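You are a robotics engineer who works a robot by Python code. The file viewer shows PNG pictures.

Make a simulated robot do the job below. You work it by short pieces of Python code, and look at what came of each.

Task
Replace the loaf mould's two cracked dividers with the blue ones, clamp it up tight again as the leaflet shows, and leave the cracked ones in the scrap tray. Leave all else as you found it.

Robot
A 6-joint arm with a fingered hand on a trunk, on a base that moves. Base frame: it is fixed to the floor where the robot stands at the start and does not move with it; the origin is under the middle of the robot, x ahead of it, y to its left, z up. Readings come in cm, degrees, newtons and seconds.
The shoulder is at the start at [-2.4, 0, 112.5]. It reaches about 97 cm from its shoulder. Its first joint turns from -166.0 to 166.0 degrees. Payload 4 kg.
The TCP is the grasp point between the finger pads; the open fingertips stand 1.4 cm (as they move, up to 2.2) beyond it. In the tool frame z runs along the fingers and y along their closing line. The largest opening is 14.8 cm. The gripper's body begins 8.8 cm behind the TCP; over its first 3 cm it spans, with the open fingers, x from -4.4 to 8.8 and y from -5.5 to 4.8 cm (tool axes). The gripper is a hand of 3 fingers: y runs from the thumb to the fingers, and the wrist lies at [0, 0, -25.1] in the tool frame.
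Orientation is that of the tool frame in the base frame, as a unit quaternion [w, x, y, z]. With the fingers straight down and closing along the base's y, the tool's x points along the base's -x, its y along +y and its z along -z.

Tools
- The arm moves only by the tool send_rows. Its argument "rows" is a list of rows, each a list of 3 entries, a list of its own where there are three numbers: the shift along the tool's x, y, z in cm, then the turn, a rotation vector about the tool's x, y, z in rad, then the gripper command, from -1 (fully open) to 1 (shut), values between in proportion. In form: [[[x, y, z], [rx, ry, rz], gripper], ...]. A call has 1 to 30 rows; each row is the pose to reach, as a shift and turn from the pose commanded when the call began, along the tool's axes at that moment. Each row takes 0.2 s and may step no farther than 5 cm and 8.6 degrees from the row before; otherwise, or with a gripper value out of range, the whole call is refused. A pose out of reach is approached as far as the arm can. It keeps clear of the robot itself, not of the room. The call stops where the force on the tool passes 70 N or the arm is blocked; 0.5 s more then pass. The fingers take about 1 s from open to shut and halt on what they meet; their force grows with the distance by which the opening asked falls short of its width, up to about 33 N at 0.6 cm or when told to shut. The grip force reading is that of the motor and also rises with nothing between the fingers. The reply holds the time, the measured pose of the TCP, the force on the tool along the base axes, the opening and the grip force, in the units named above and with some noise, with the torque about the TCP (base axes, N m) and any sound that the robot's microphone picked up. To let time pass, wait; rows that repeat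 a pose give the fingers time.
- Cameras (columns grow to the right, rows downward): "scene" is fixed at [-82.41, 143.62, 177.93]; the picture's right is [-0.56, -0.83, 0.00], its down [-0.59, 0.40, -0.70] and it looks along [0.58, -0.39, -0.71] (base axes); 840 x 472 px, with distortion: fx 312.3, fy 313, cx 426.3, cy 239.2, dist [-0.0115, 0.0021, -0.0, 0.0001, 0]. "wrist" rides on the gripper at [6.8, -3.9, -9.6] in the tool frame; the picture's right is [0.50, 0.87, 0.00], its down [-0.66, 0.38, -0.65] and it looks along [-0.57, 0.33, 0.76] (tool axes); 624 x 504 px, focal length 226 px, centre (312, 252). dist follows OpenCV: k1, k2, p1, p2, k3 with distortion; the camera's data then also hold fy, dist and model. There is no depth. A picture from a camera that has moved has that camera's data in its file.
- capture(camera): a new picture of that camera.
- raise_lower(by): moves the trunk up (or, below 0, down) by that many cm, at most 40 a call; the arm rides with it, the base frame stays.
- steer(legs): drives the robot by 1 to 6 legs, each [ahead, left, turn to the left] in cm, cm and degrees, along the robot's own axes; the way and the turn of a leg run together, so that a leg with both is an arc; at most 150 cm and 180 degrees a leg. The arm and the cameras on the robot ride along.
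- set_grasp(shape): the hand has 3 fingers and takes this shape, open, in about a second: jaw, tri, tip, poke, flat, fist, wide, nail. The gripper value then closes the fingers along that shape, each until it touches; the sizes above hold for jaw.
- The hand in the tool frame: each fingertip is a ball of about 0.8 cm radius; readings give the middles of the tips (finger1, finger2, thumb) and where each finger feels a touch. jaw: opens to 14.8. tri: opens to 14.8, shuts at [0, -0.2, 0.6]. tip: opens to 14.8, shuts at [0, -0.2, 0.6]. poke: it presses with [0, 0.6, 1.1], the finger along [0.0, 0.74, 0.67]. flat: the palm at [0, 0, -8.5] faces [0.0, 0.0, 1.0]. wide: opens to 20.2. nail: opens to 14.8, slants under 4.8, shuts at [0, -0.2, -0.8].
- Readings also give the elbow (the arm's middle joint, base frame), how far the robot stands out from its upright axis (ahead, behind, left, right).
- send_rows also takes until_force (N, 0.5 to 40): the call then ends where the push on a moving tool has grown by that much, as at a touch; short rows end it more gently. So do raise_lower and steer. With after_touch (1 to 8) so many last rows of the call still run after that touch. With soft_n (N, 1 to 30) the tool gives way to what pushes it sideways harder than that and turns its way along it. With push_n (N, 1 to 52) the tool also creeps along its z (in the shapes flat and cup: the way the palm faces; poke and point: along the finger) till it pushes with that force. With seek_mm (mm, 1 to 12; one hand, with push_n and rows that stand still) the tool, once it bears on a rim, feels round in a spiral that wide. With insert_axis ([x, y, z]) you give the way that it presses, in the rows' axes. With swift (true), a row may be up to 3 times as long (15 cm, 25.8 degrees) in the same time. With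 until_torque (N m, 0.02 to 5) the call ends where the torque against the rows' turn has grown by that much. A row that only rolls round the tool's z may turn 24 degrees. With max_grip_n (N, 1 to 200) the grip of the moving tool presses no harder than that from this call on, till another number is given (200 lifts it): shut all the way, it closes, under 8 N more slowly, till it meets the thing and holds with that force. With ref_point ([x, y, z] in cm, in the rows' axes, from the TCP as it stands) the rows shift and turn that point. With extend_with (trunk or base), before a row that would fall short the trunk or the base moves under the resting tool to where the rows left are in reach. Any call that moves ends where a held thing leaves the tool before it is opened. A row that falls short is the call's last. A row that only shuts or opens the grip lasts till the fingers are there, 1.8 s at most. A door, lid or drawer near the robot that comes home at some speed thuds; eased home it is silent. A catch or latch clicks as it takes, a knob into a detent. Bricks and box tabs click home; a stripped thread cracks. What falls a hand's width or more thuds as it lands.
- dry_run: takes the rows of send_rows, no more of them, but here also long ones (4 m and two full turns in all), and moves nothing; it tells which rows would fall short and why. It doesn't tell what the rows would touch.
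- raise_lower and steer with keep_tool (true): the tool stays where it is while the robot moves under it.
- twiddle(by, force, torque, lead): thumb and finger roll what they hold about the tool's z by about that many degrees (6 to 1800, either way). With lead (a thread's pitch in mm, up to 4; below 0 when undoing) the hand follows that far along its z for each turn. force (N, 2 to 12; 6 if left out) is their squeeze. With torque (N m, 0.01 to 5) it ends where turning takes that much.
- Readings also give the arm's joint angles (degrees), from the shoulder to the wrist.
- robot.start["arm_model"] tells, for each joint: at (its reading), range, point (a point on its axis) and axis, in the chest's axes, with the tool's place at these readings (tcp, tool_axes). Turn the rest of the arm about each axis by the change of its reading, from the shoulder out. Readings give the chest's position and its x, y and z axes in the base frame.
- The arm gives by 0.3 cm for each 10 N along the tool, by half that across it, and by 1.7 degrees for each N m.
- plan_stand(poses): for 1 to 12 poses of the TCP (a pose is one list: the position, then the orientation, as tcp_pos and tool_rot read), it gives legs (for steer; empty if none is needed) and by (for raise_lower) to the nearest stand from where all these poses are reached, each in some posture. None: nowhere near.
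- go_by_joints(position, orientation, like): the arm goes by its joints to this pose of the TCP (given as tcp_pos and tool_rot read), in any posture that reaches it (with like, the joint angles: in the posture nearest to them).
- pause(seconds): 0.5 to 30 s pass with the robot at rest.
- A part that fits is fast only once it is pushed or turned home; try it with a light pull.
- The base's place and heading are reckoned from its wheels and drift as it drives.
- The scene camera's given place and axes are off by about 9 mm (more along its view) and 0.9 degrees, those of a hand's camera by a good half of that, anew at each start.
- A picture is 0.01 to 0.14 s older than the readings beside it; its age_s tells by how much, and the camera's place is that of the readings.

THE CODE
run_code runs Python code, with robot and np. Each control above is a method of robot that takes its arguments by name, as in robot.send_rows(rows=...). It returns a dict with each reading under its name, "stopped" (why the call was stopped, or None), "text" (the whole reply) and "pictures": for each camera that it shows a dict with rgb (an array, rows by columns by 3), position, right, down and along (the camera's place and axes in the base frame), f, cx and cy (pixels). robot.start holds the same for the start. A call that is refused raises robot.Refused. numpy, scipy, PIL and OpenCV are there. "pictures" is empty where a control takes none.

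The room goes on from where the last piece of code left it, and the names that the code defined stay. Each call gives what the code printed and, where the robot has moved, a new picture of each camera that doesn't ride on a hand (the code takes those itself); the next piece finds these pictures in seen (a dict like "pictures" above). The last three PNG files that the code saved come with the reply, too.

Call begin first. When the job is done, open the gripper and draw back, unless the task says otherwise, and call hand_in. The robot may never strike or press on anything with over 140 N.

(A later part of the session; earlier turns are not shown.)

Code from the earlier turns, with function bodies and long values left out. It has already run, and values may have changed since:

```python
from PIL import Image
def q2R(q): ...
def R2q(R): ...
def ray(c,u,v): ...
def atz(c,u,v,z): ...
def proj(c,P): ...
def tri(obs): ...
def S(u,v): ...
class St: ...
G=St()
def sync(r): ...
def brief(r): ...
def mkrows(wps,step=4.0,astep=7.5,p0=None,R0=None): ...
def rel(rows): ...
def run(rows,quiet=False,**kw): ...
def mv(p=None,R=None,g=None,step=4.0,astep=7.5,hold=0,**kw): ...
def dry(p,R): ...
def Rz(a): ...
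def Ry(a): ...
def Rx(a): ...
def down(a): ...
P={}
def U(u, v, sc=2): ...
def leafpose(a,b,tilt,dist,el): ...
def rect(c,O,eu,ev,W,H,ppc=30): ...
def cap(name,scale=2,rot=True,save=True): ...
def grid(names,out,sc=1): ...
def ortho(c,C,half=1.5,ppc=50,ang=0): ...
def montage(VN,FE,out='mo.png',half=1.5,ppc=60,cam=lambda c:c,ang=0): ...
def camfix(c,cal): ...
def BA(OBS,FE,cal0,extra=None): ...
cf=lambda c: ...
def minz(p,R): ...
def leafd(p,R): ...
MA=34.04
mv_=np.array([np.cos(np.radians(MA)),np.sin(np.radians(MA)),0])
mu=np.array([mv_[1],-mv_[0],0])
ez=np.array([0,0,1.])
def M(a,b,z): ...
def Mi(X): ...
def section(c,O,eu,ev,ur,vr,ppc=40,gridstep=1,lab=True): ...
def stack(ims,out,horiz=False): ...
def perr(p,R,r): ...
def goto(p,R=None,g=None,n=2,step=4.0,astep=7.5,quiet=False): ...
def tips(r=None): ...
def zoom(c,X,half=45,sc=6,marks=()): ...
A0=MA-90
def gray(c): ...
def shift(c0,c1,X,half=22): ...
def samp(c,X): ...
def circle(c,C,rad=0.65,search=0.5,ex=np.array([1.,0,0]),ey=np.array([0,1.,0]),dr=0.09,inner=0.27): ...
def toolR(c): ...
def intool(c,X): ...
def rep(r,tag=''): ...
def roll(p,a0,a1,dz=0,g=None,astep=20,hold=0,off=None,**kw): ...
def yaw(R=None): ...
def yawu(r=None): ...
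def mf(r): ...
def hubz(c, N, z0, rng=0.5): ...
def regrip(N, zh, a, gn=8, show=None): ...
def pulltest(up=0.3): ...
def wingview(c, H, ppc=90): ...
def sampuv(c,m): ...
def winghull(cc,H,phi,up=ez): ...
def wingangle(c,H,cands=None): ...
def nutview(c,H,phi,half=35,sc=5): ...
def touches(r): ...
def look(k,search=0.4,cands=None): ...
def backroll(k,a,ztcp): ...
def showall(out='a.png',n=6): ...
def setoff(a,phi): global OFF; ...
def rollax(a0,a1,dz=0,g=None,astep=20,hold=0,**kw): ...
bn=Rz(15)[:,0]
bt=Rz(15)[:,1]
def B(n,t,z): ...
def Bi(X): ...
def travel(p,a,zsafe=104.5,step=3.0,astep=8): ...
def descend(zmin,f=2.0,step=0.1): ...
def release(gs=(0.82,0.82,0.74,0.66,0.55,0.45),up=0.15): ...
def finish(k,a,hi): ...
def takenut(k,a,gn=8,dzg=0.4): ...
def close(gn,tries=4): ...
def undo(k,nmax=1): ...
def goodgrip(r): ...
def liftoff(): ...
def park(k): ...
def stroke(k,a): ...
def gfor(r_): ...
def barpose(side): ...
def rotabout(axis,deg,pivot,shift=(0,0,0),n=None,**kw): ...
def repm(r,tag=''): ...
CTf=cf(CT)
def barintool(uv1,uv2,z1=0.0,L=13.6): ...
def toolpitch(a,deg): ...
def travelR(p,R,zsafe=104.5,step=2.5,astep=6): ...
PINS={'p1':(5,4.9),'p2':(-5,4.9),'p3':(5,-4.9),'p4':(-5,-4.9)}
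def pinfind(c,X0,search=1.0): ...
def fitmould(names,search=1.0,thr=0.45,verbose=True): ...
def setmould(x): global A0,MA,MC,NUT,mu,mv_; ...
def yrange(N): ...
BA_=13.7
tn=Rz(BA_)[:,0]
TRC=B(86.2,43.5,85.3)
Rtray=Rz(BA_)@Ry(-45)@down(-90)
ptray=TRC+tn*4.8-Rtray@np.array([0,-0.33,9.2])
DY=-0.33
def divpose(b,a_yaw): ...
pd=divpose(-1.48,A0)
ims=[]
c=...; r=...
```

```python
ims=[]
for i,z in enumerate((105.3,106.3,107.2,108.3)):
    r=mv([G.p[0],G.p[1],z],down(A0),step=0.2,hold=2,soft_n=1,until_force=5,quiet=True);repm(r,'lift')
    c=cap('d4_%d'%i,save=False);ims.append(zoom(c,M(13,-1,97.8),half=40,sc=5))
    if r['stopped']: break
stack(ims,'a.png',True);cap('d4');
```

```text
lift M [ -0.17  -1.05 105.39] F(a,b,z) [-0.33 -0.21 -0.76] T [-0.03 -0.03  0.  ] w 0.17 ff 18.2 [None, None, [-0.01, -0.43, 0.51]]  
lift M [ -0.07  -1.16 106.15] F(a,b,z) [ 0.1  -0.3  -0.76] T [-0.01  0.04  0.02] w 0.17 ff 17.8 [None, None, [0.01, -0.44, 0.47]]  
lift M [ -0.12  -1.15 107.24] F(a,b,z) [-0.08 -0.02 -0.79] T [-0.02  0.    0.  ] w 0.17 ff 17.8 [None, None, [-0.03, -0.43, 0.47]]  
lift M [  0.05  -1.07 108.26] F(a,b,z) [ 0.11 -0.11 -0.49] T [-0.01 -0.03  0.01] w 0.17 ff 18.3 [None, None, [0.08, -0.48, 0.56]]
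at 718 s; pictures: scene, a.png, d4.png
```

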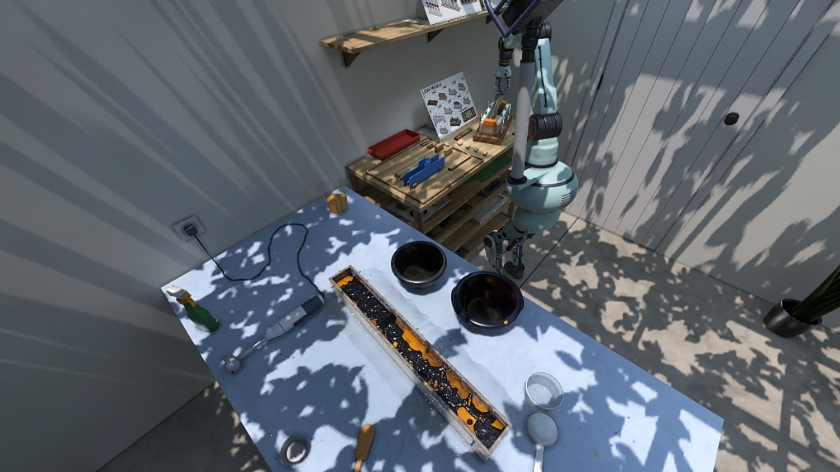

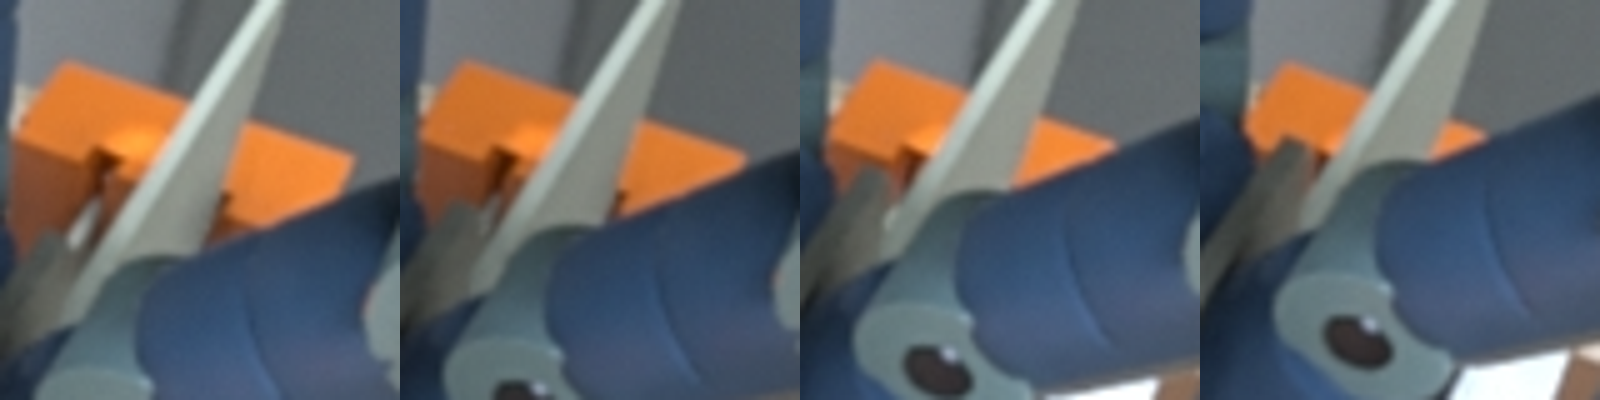

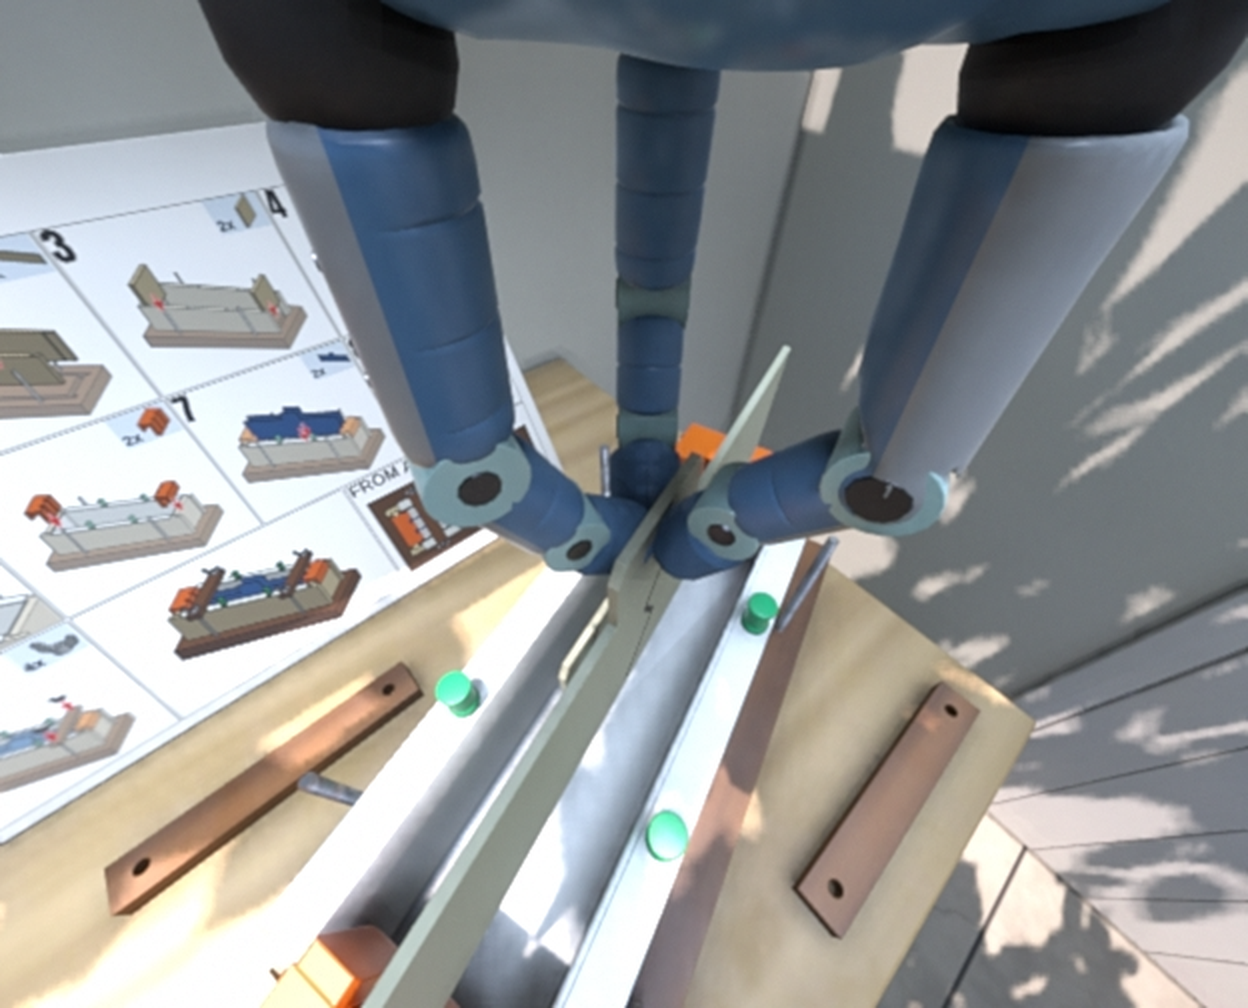

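```python
r=mv([G.p[0],G.p[1],113],step=1,quiet=True)
r=travel(B(60,43.5,112),BA_-90,zsafe=113,step=2.5);rep(r)
c=cap('d5');ct=dict(CTf);ct['rgb']=c['rgb']
section(ct,np.array([0,-0.29,0]),np.array([-1.,0,0]),np.array([0,0,-1.]),(-14,15),(-12,2),40,1).save('a.png')
```

```text
pos [46.72, 57.79, 112.02] yaw -76.5 F [-0.5, 0.4, -0.6] T [0.02, 0.02, 0.02] w 0.17 ff 18.1 touch [None, None, [-0.05, -0.42, 0.46]]
at 726 s; pictures: scene, d5.png, a.png
```

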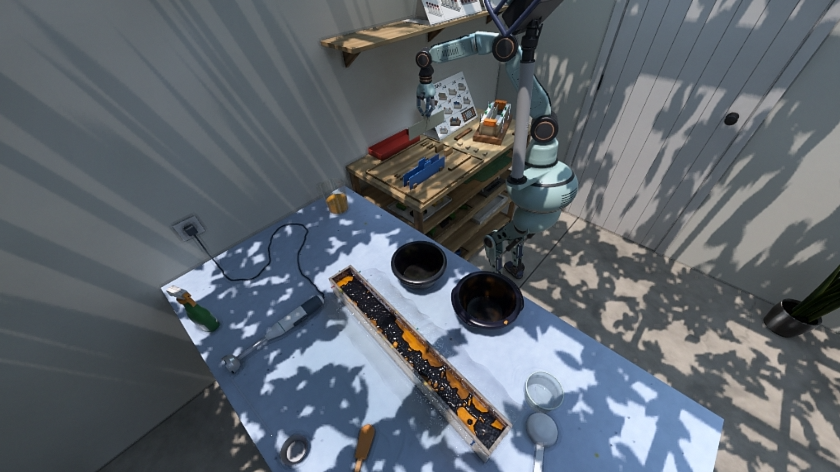

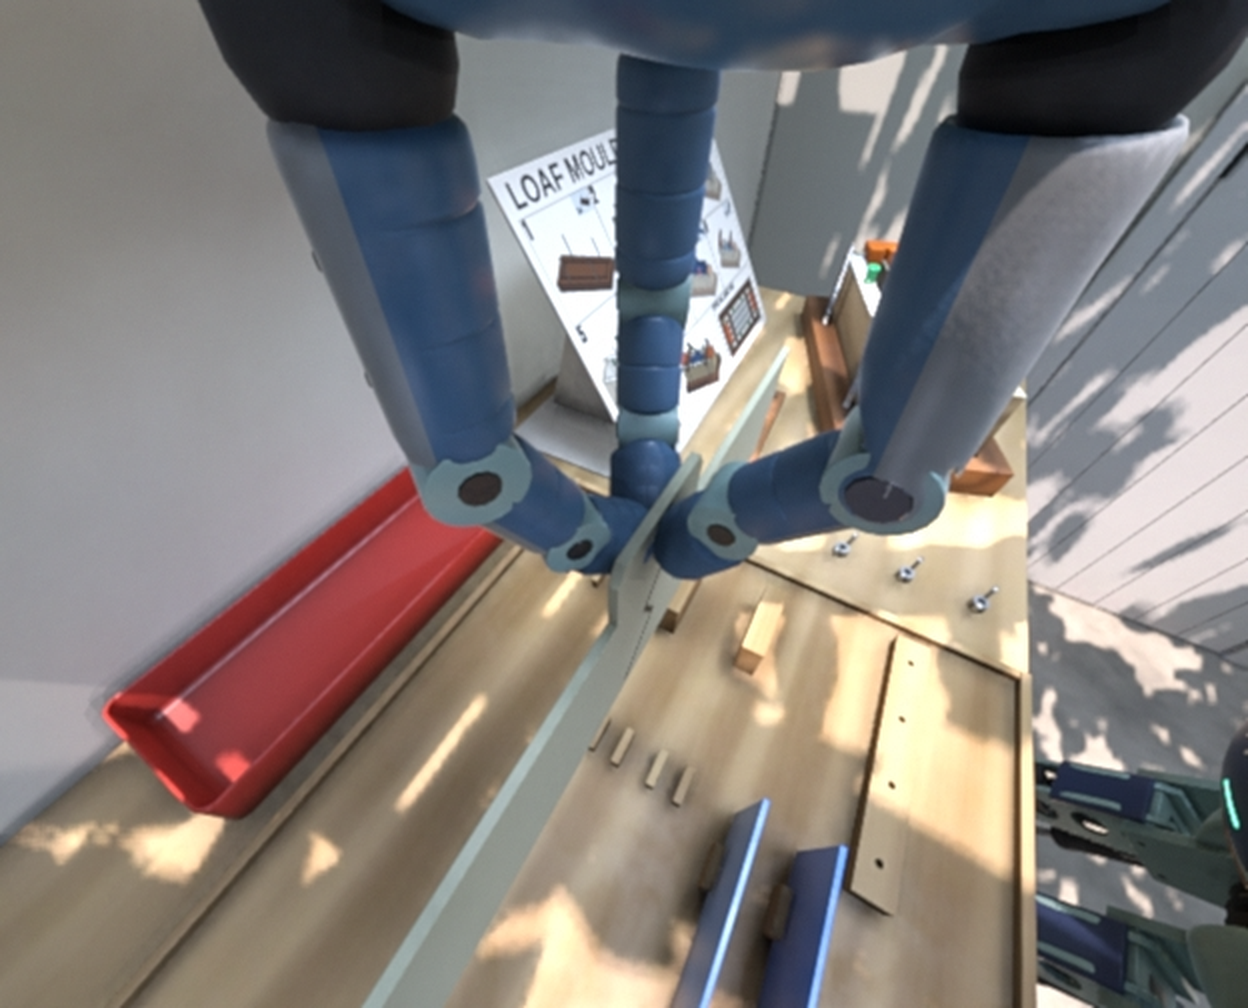

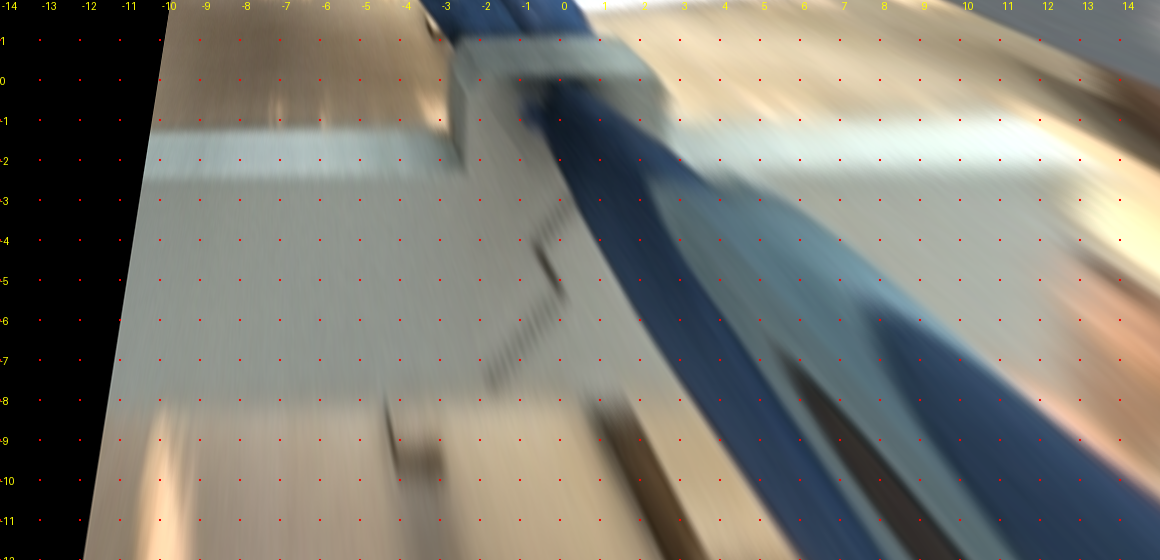

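```python
ptray=TRC+tn*4.5-Rtray@np.array([0,-0.14,8.8]);print(Bi(ptray))
r=run(mkrows([(ptray-tn*10+[0,0,10],Rtray,G.g),(ptray-tn*1+[0,0,5],Rtray,G.g)],2.5,5),quiet=True);r=mv(hold=1,quiet=True);sync(r);rep(r)
c=cap('d6')
r=mv(ptray+[0,0,1.5],Rtray,step=0.5,until_force=2.5,quiet=True);rep(r)
if not r['stopped']: r=mv(ptray-[0,0,1.0],Rtray,step=0.15,until_force=1.8,quiet=True);rep(r)
c=cap('d7');print(Bi(c['tp']))
Image.fromarray(robot.capture(camera='scene')['pictures']['scene']['rgb']).crop((355,90,455,170)).resize((900,720),Image.LANCZOS).save('a.png')
```

```text
[84.58 43.54 91.62]
 pos [69.32, 63.53, 96.51] yaw -76.5 F [-0.06, 0.09, -0.88] T [0.0, 0.02, 0.0] w 0.17 ff 17.5 touch [None, None, [-0.01, -0.31, 0.63]]  
 pos [70.75, 63.86, 93.15] yaw -76.6 F [0.3, -0.4, -1.2] T [0.01, 0.05, 0.01] w 0.17 ff 18.0 touch [None, None, [0.02, -0.36, 0.52]]  
t 734.2 pos [70.65, 63.95, 92.17] F [-0.3, 0.4, 0.4] T [0.05, 0.0, 0.0] w 0.17 ff 18.5 stop stopped in row 9: the force on the tool changed by as much as was asked; the commanded pose now lies on the row's line, as far along as the tool got
   | touch: [-, -, [0.02, -0.3, 0.42]]
 pos [70.65, 63.95, 92.17] yaw -76.6 F [-0.3, 0.4, 0.4] T [0.05, 0.0, 0.0] w 0.17 ff 18.5 touch [None, None, [0.02, -0.3, 0.42]] stopped in row 9: the force on the tool changed by as much as was asked; the commanded pose now lies on the row's line, as far along as the tool got 
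[84.79 43.5  92.17]
at 735 s; pictures: scene, d6.png, d7.png, a.png
```

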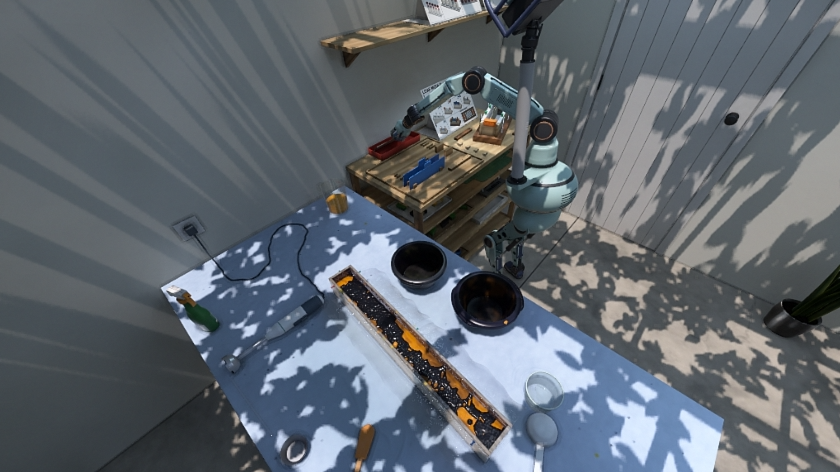

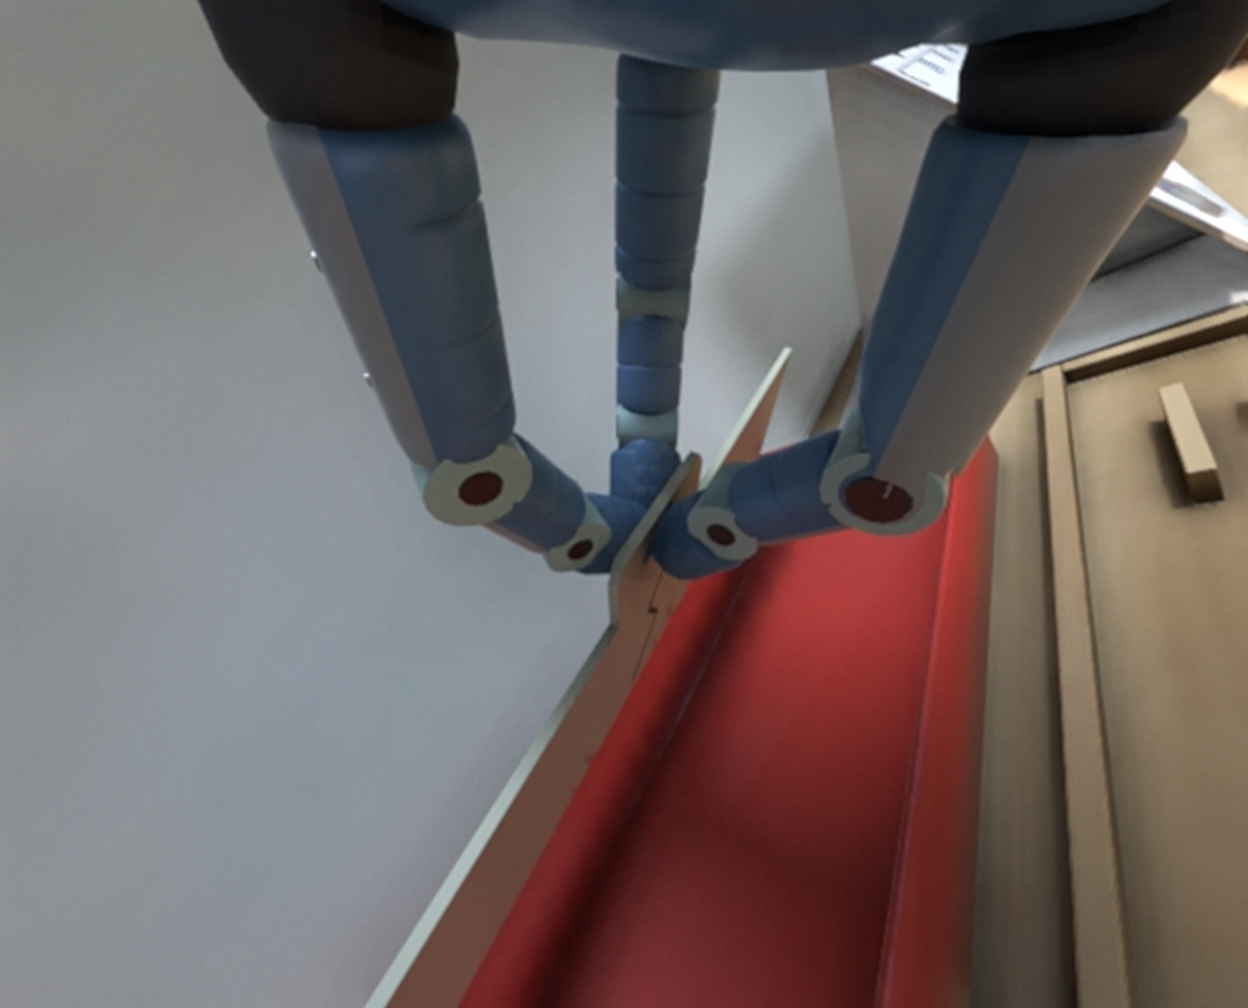

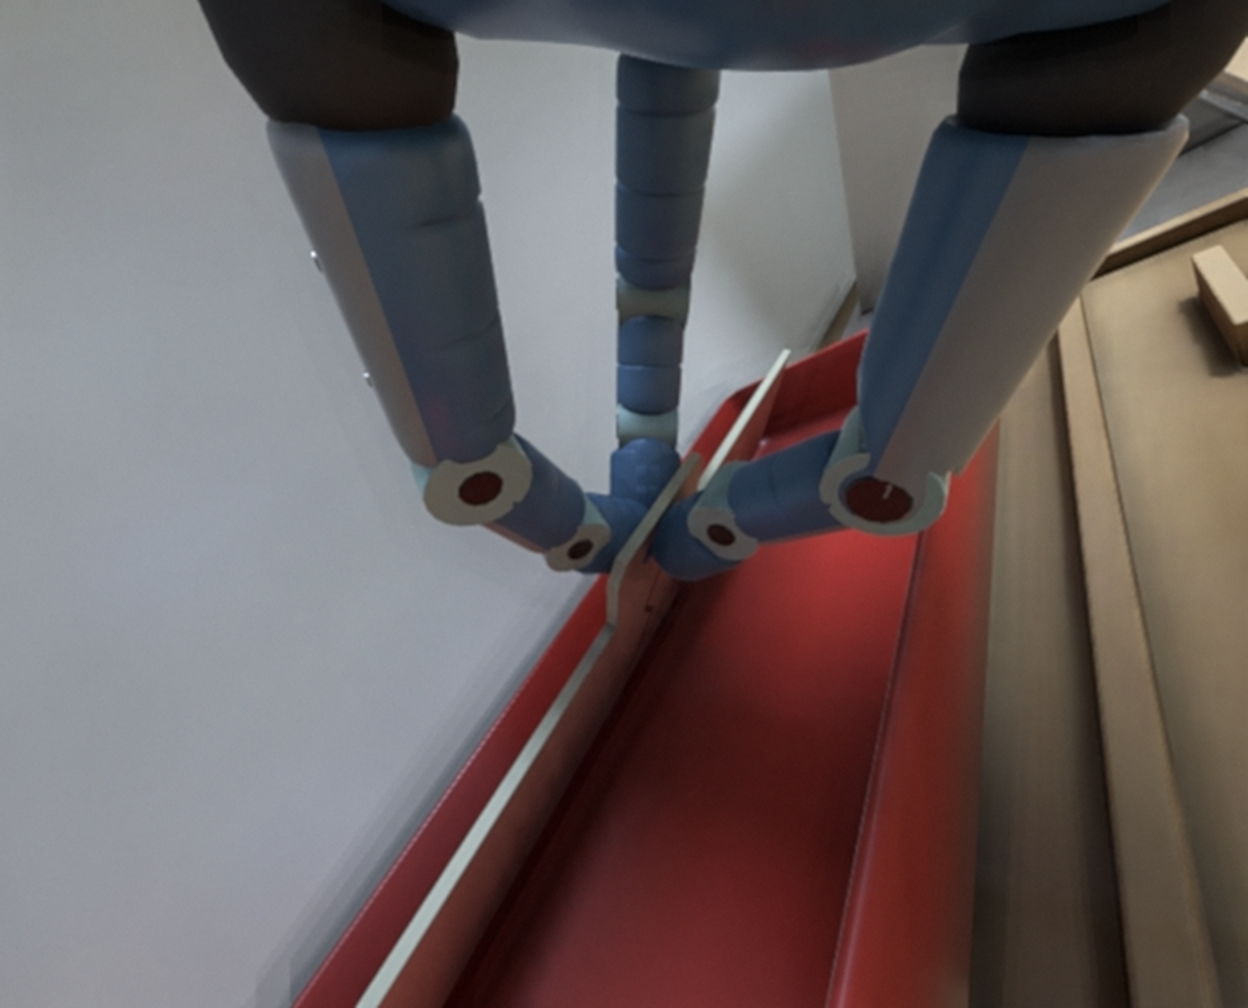

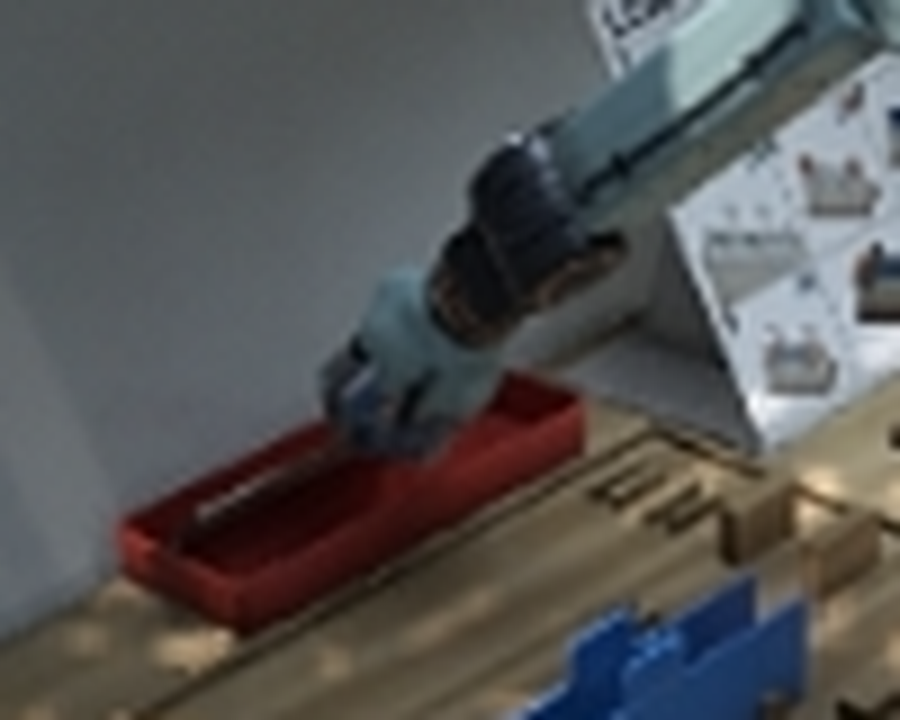

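```python
def laydown():
    r=mv(g=gfor(1.8),hold=2,quiet=True);rep(r)
    r=mv(G.p-G.R[:,2]*3,step=0.4,hold=2,quiet=True);rep(r)
    r=mv(G.p-tn*8+[0,0,8],g=0.2,step=2,hold=1,quiet=True);rep(r)
laydown()
travelR(B(66,43,108),down(-15),zsafe=100);mv(g=-1,quiet=True);cap('d8');
```

```text
pos [70.64, 63.94, 92.15] yaw -76.5 F [-0.44, -0.3, 0.34] T [0.01, 0.0, -0.01] w 2.06 ff 0.1 touch None  
 pos [68.81, 63.55, 94.24] yaw -76.5 F [-0.03, -0.22, -0.26] T [0.01, 0.03, 0.04] w 2.06 ff 0.0 touch None  
 pos [61.04, 61.65, 102.37] yaw -76.4 F [-0.2, 0.9, 0.2] T [0.04, -0.01, -0.03] w 5.93 ff 0.1 touch None
at 746 s; pictures: scene, d8.png
```

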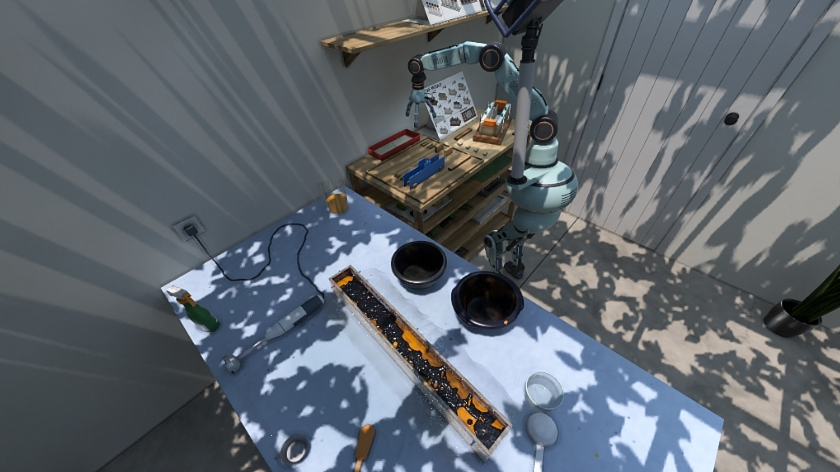

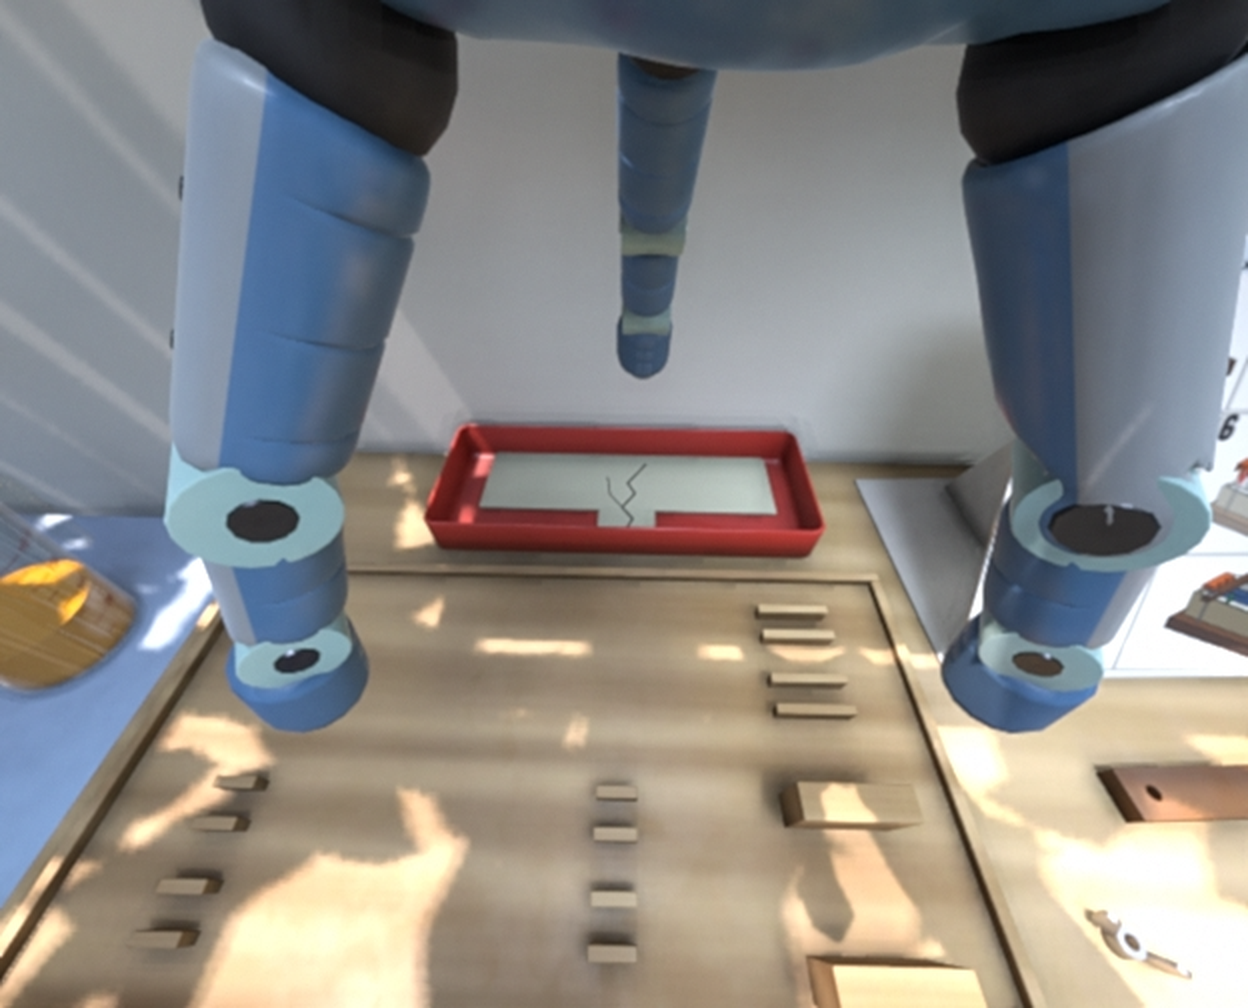

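```python
section(cf(P['d8']),ez*85.65,-bt,bn,(-62,-25),(78,96),30,1).save('a.png')
F2=np.array([-.866,.5,0])
travel(B(52,25,112),-15)
travel(M(0,0,108),MA-30,zsafe=112);c=cap('e0',save=False)
mv(g=gfor(1.75),quiet=True)
pd=M(0,1.15,0)-down(MA-30)@(F2*0.35)
r=travel(pd+[0,0,101.2],MA-30);repm(r)
c=cap('e1');sync(G.last)
print(fitmould(['e0','e1']))
stack([section(cf(P['e0']),M(0,0,96.4),mu,mv_,(-15,15),(-4,4),45,1),section(cf(c),M(0,0,96.4),mu,mv_,(-15,15),(-4,4),45,1)],'b.png')
```

```text
M [  0.04   0.55 101.05] F(a,b,z) [ 1.25  0.6  -0.3 ] T [0.02 0.02 0.03] w 1.95 ff 0.1 None  
e0 [('p1', 1.07, ((0.04), (0.1))), ('p2', 0.91, ((0.09), (-0.01))), ('p3', 0.78, ((-0.02), (0.1))), ('p4', 0.91, ((0.06), (0.01)))]
e1 [('p1', 0.73, ((-0.25), (0.01))), ('p2', 0.91, ((-0.05), (-0.13))), ('p3', 0.98, ((-0.06), (0.01))), ('p4', 0.64, ((0.05), (-0.17)))]
[52.71  2.81 33.99]
at 757 s; pictures: scene, a.png, e1.png, b.png
```

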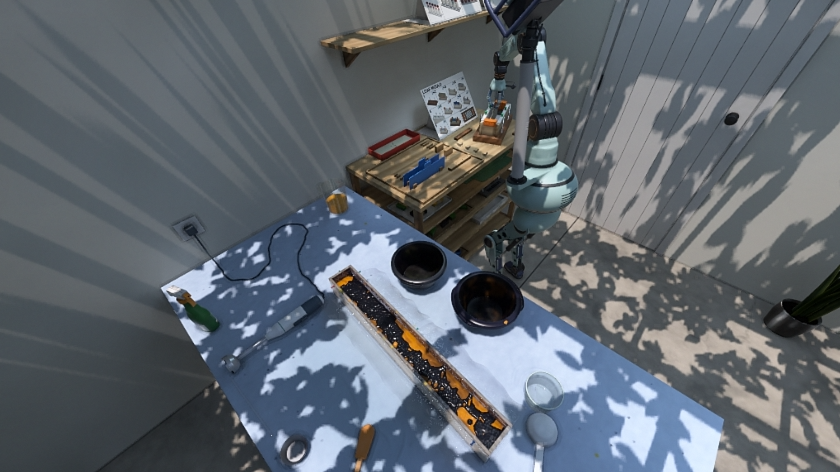

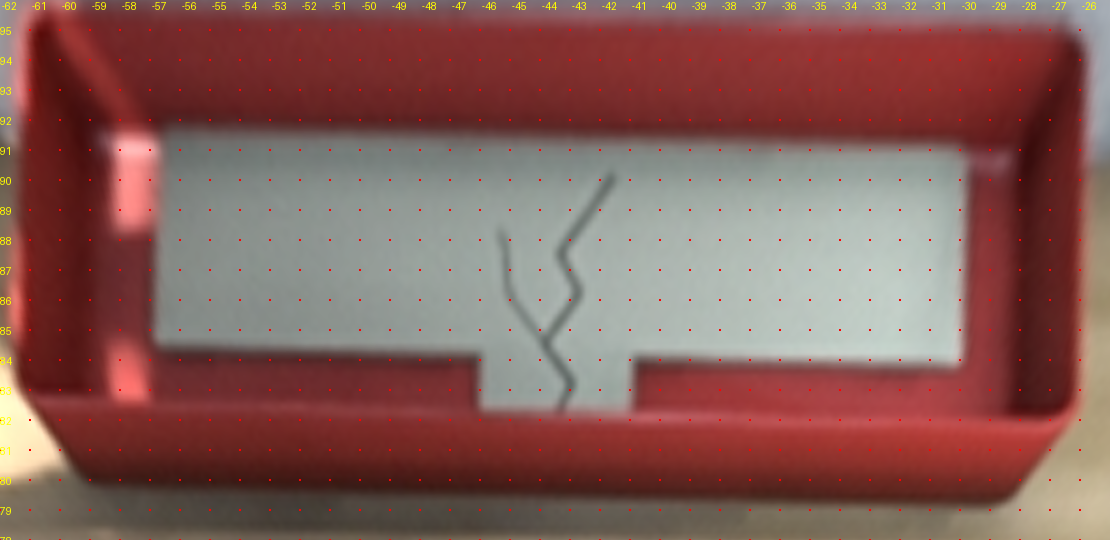

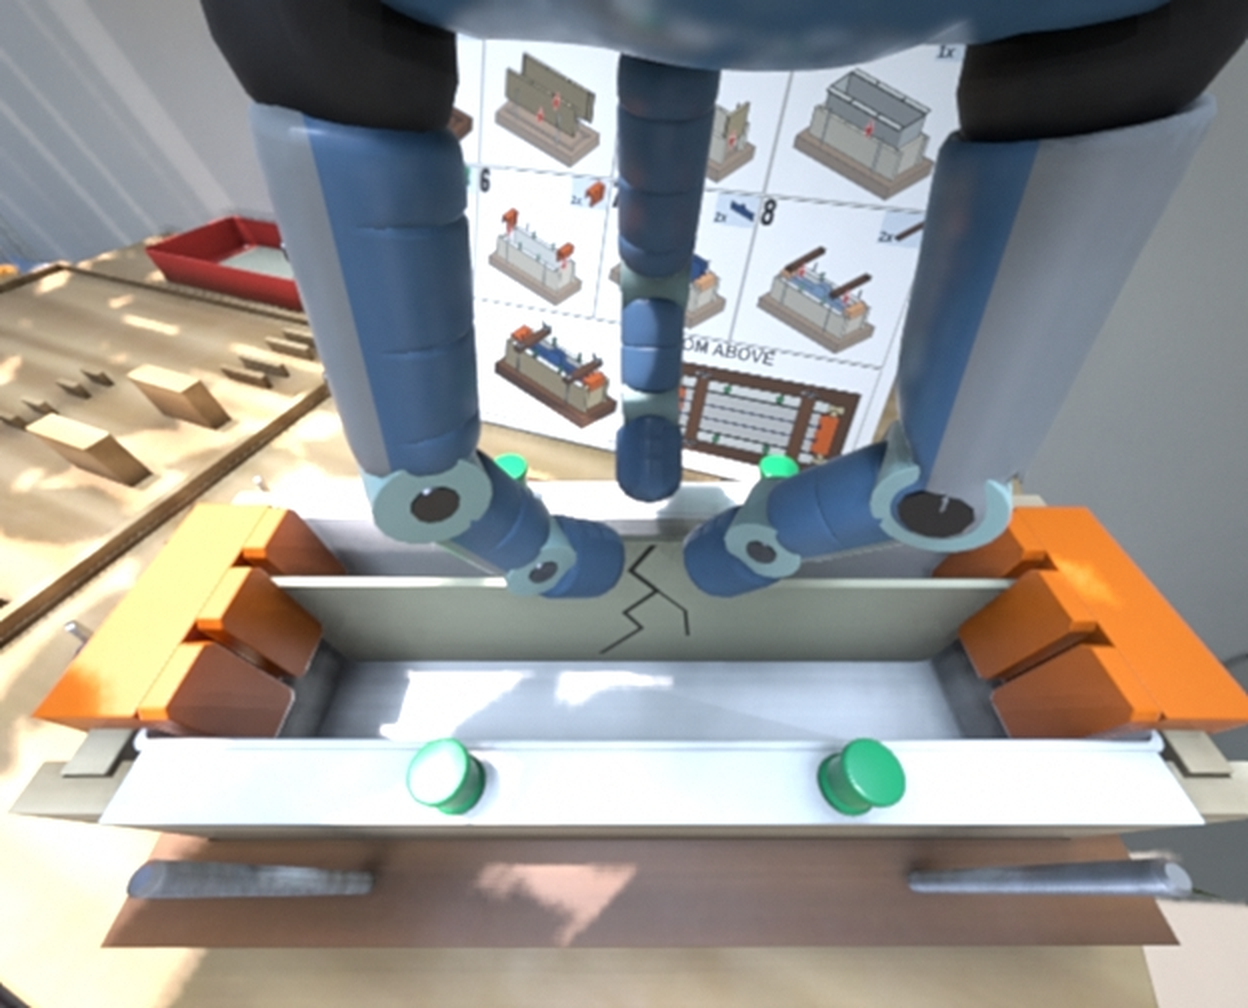

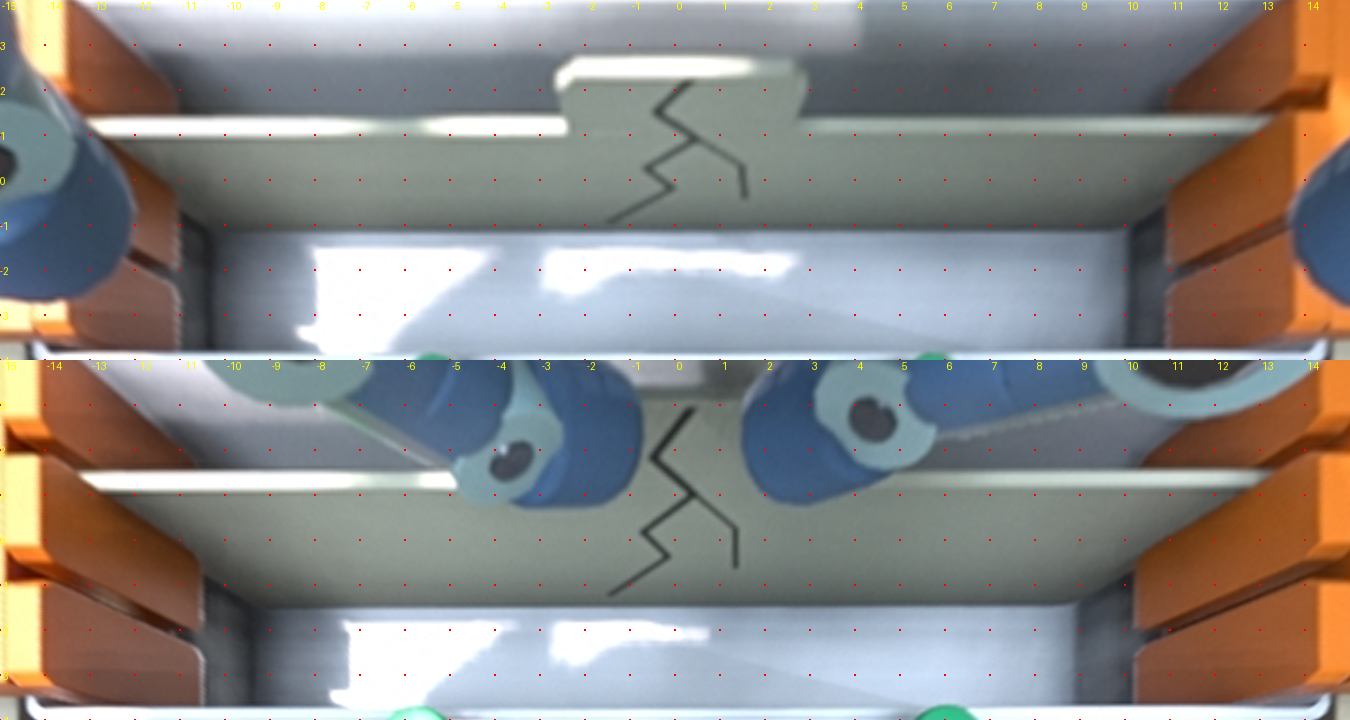

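```python
pd=M(0,1.32,0)-down(MA-30)@(F2*0.35)
r=mv(pd+[0,0,100.6],down(MA-30),hold=1,quiet=True);sync(r);repm(r)
r=mv(pd+[0,0,98.6],down(MA-30),step=0.2,until_force=3,quiet=True);repm(r)
r=mv(g=1,hold=4,quiet=True,max_grip_n=18);repm(r);print(r['fingertips'])
c=cap('e2');repm(G.last)
for i,z in enumerate((101,106.3,108.0)):
    r=mv([G.p[0],G.p[1],z],down(MA-30),step=0.2,hold=2,soft_n=1,until_force=5,quiet=True);repm(r,'lift')
    c=cap('e3_%d'%i,save=i>0)
    if r['stopped']: break
```

```text
M [ -0.01   1.06 100.75] F(a,b,z) [-0.64  0.31  0.6 ] T [0.01 0.   0.02] w 1.95 ff 0.0 None  
 M [ 0.1   0.87 98.63] F(a,b,z) [-0.11 -0.17 -0.1 ] T [-0.02  0.05 -0.01] w 1.95 ff 0.1 None  
 M [ 0.11  0.88 98.62] F(a,b,z) [0.02 0.16 0.31] T [ 0.02 -0.05 -0.01] w 0.25 ff 18.0 [None, [-0.39, 0.27, 0.6], None]  
[[0.51, 0.19, 0.51], [-0.79, 0.5, 0.55], [0.03, -0.62, 0.51]]
 M [ 0.11  0.88 98.62] F(a,b,z) [-0.41  0.11  0.39] T [ 0.01  0.04 -0.05] w 0.25 ff 18.0 [None, [-0.37, 0.21, 0.63], None]  
lift M [ -0.07   0.95 100.97] F(a,b,z) [-0.25  0.12 -0.85] T [-0.03 -0.01 -0.02] w 0.24 ff 17.9 [None, [-0.43, 0.23, 0.57], None]  
lift M [ -0.11   0.96 106.3 ] F(a,b,z) [ 0.25 -0.13 -0.45] T [-0.01  0.01 -0.01] w 0.2 ff 18.1 [None, [-0.34, 0.28, 0.62], None]  
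lift M [ -0.07   0.87 107.94] F(a,b,z) [ 0.11 -0.   -0.95] T [ 0.02 -0.01  0.04] w 0.2 ff 17.6 [None, [-0.41, 0.16, 0.63], None]
at 776 s; pictures: scene, e2.png, e3_1.png, e3_2.png
```

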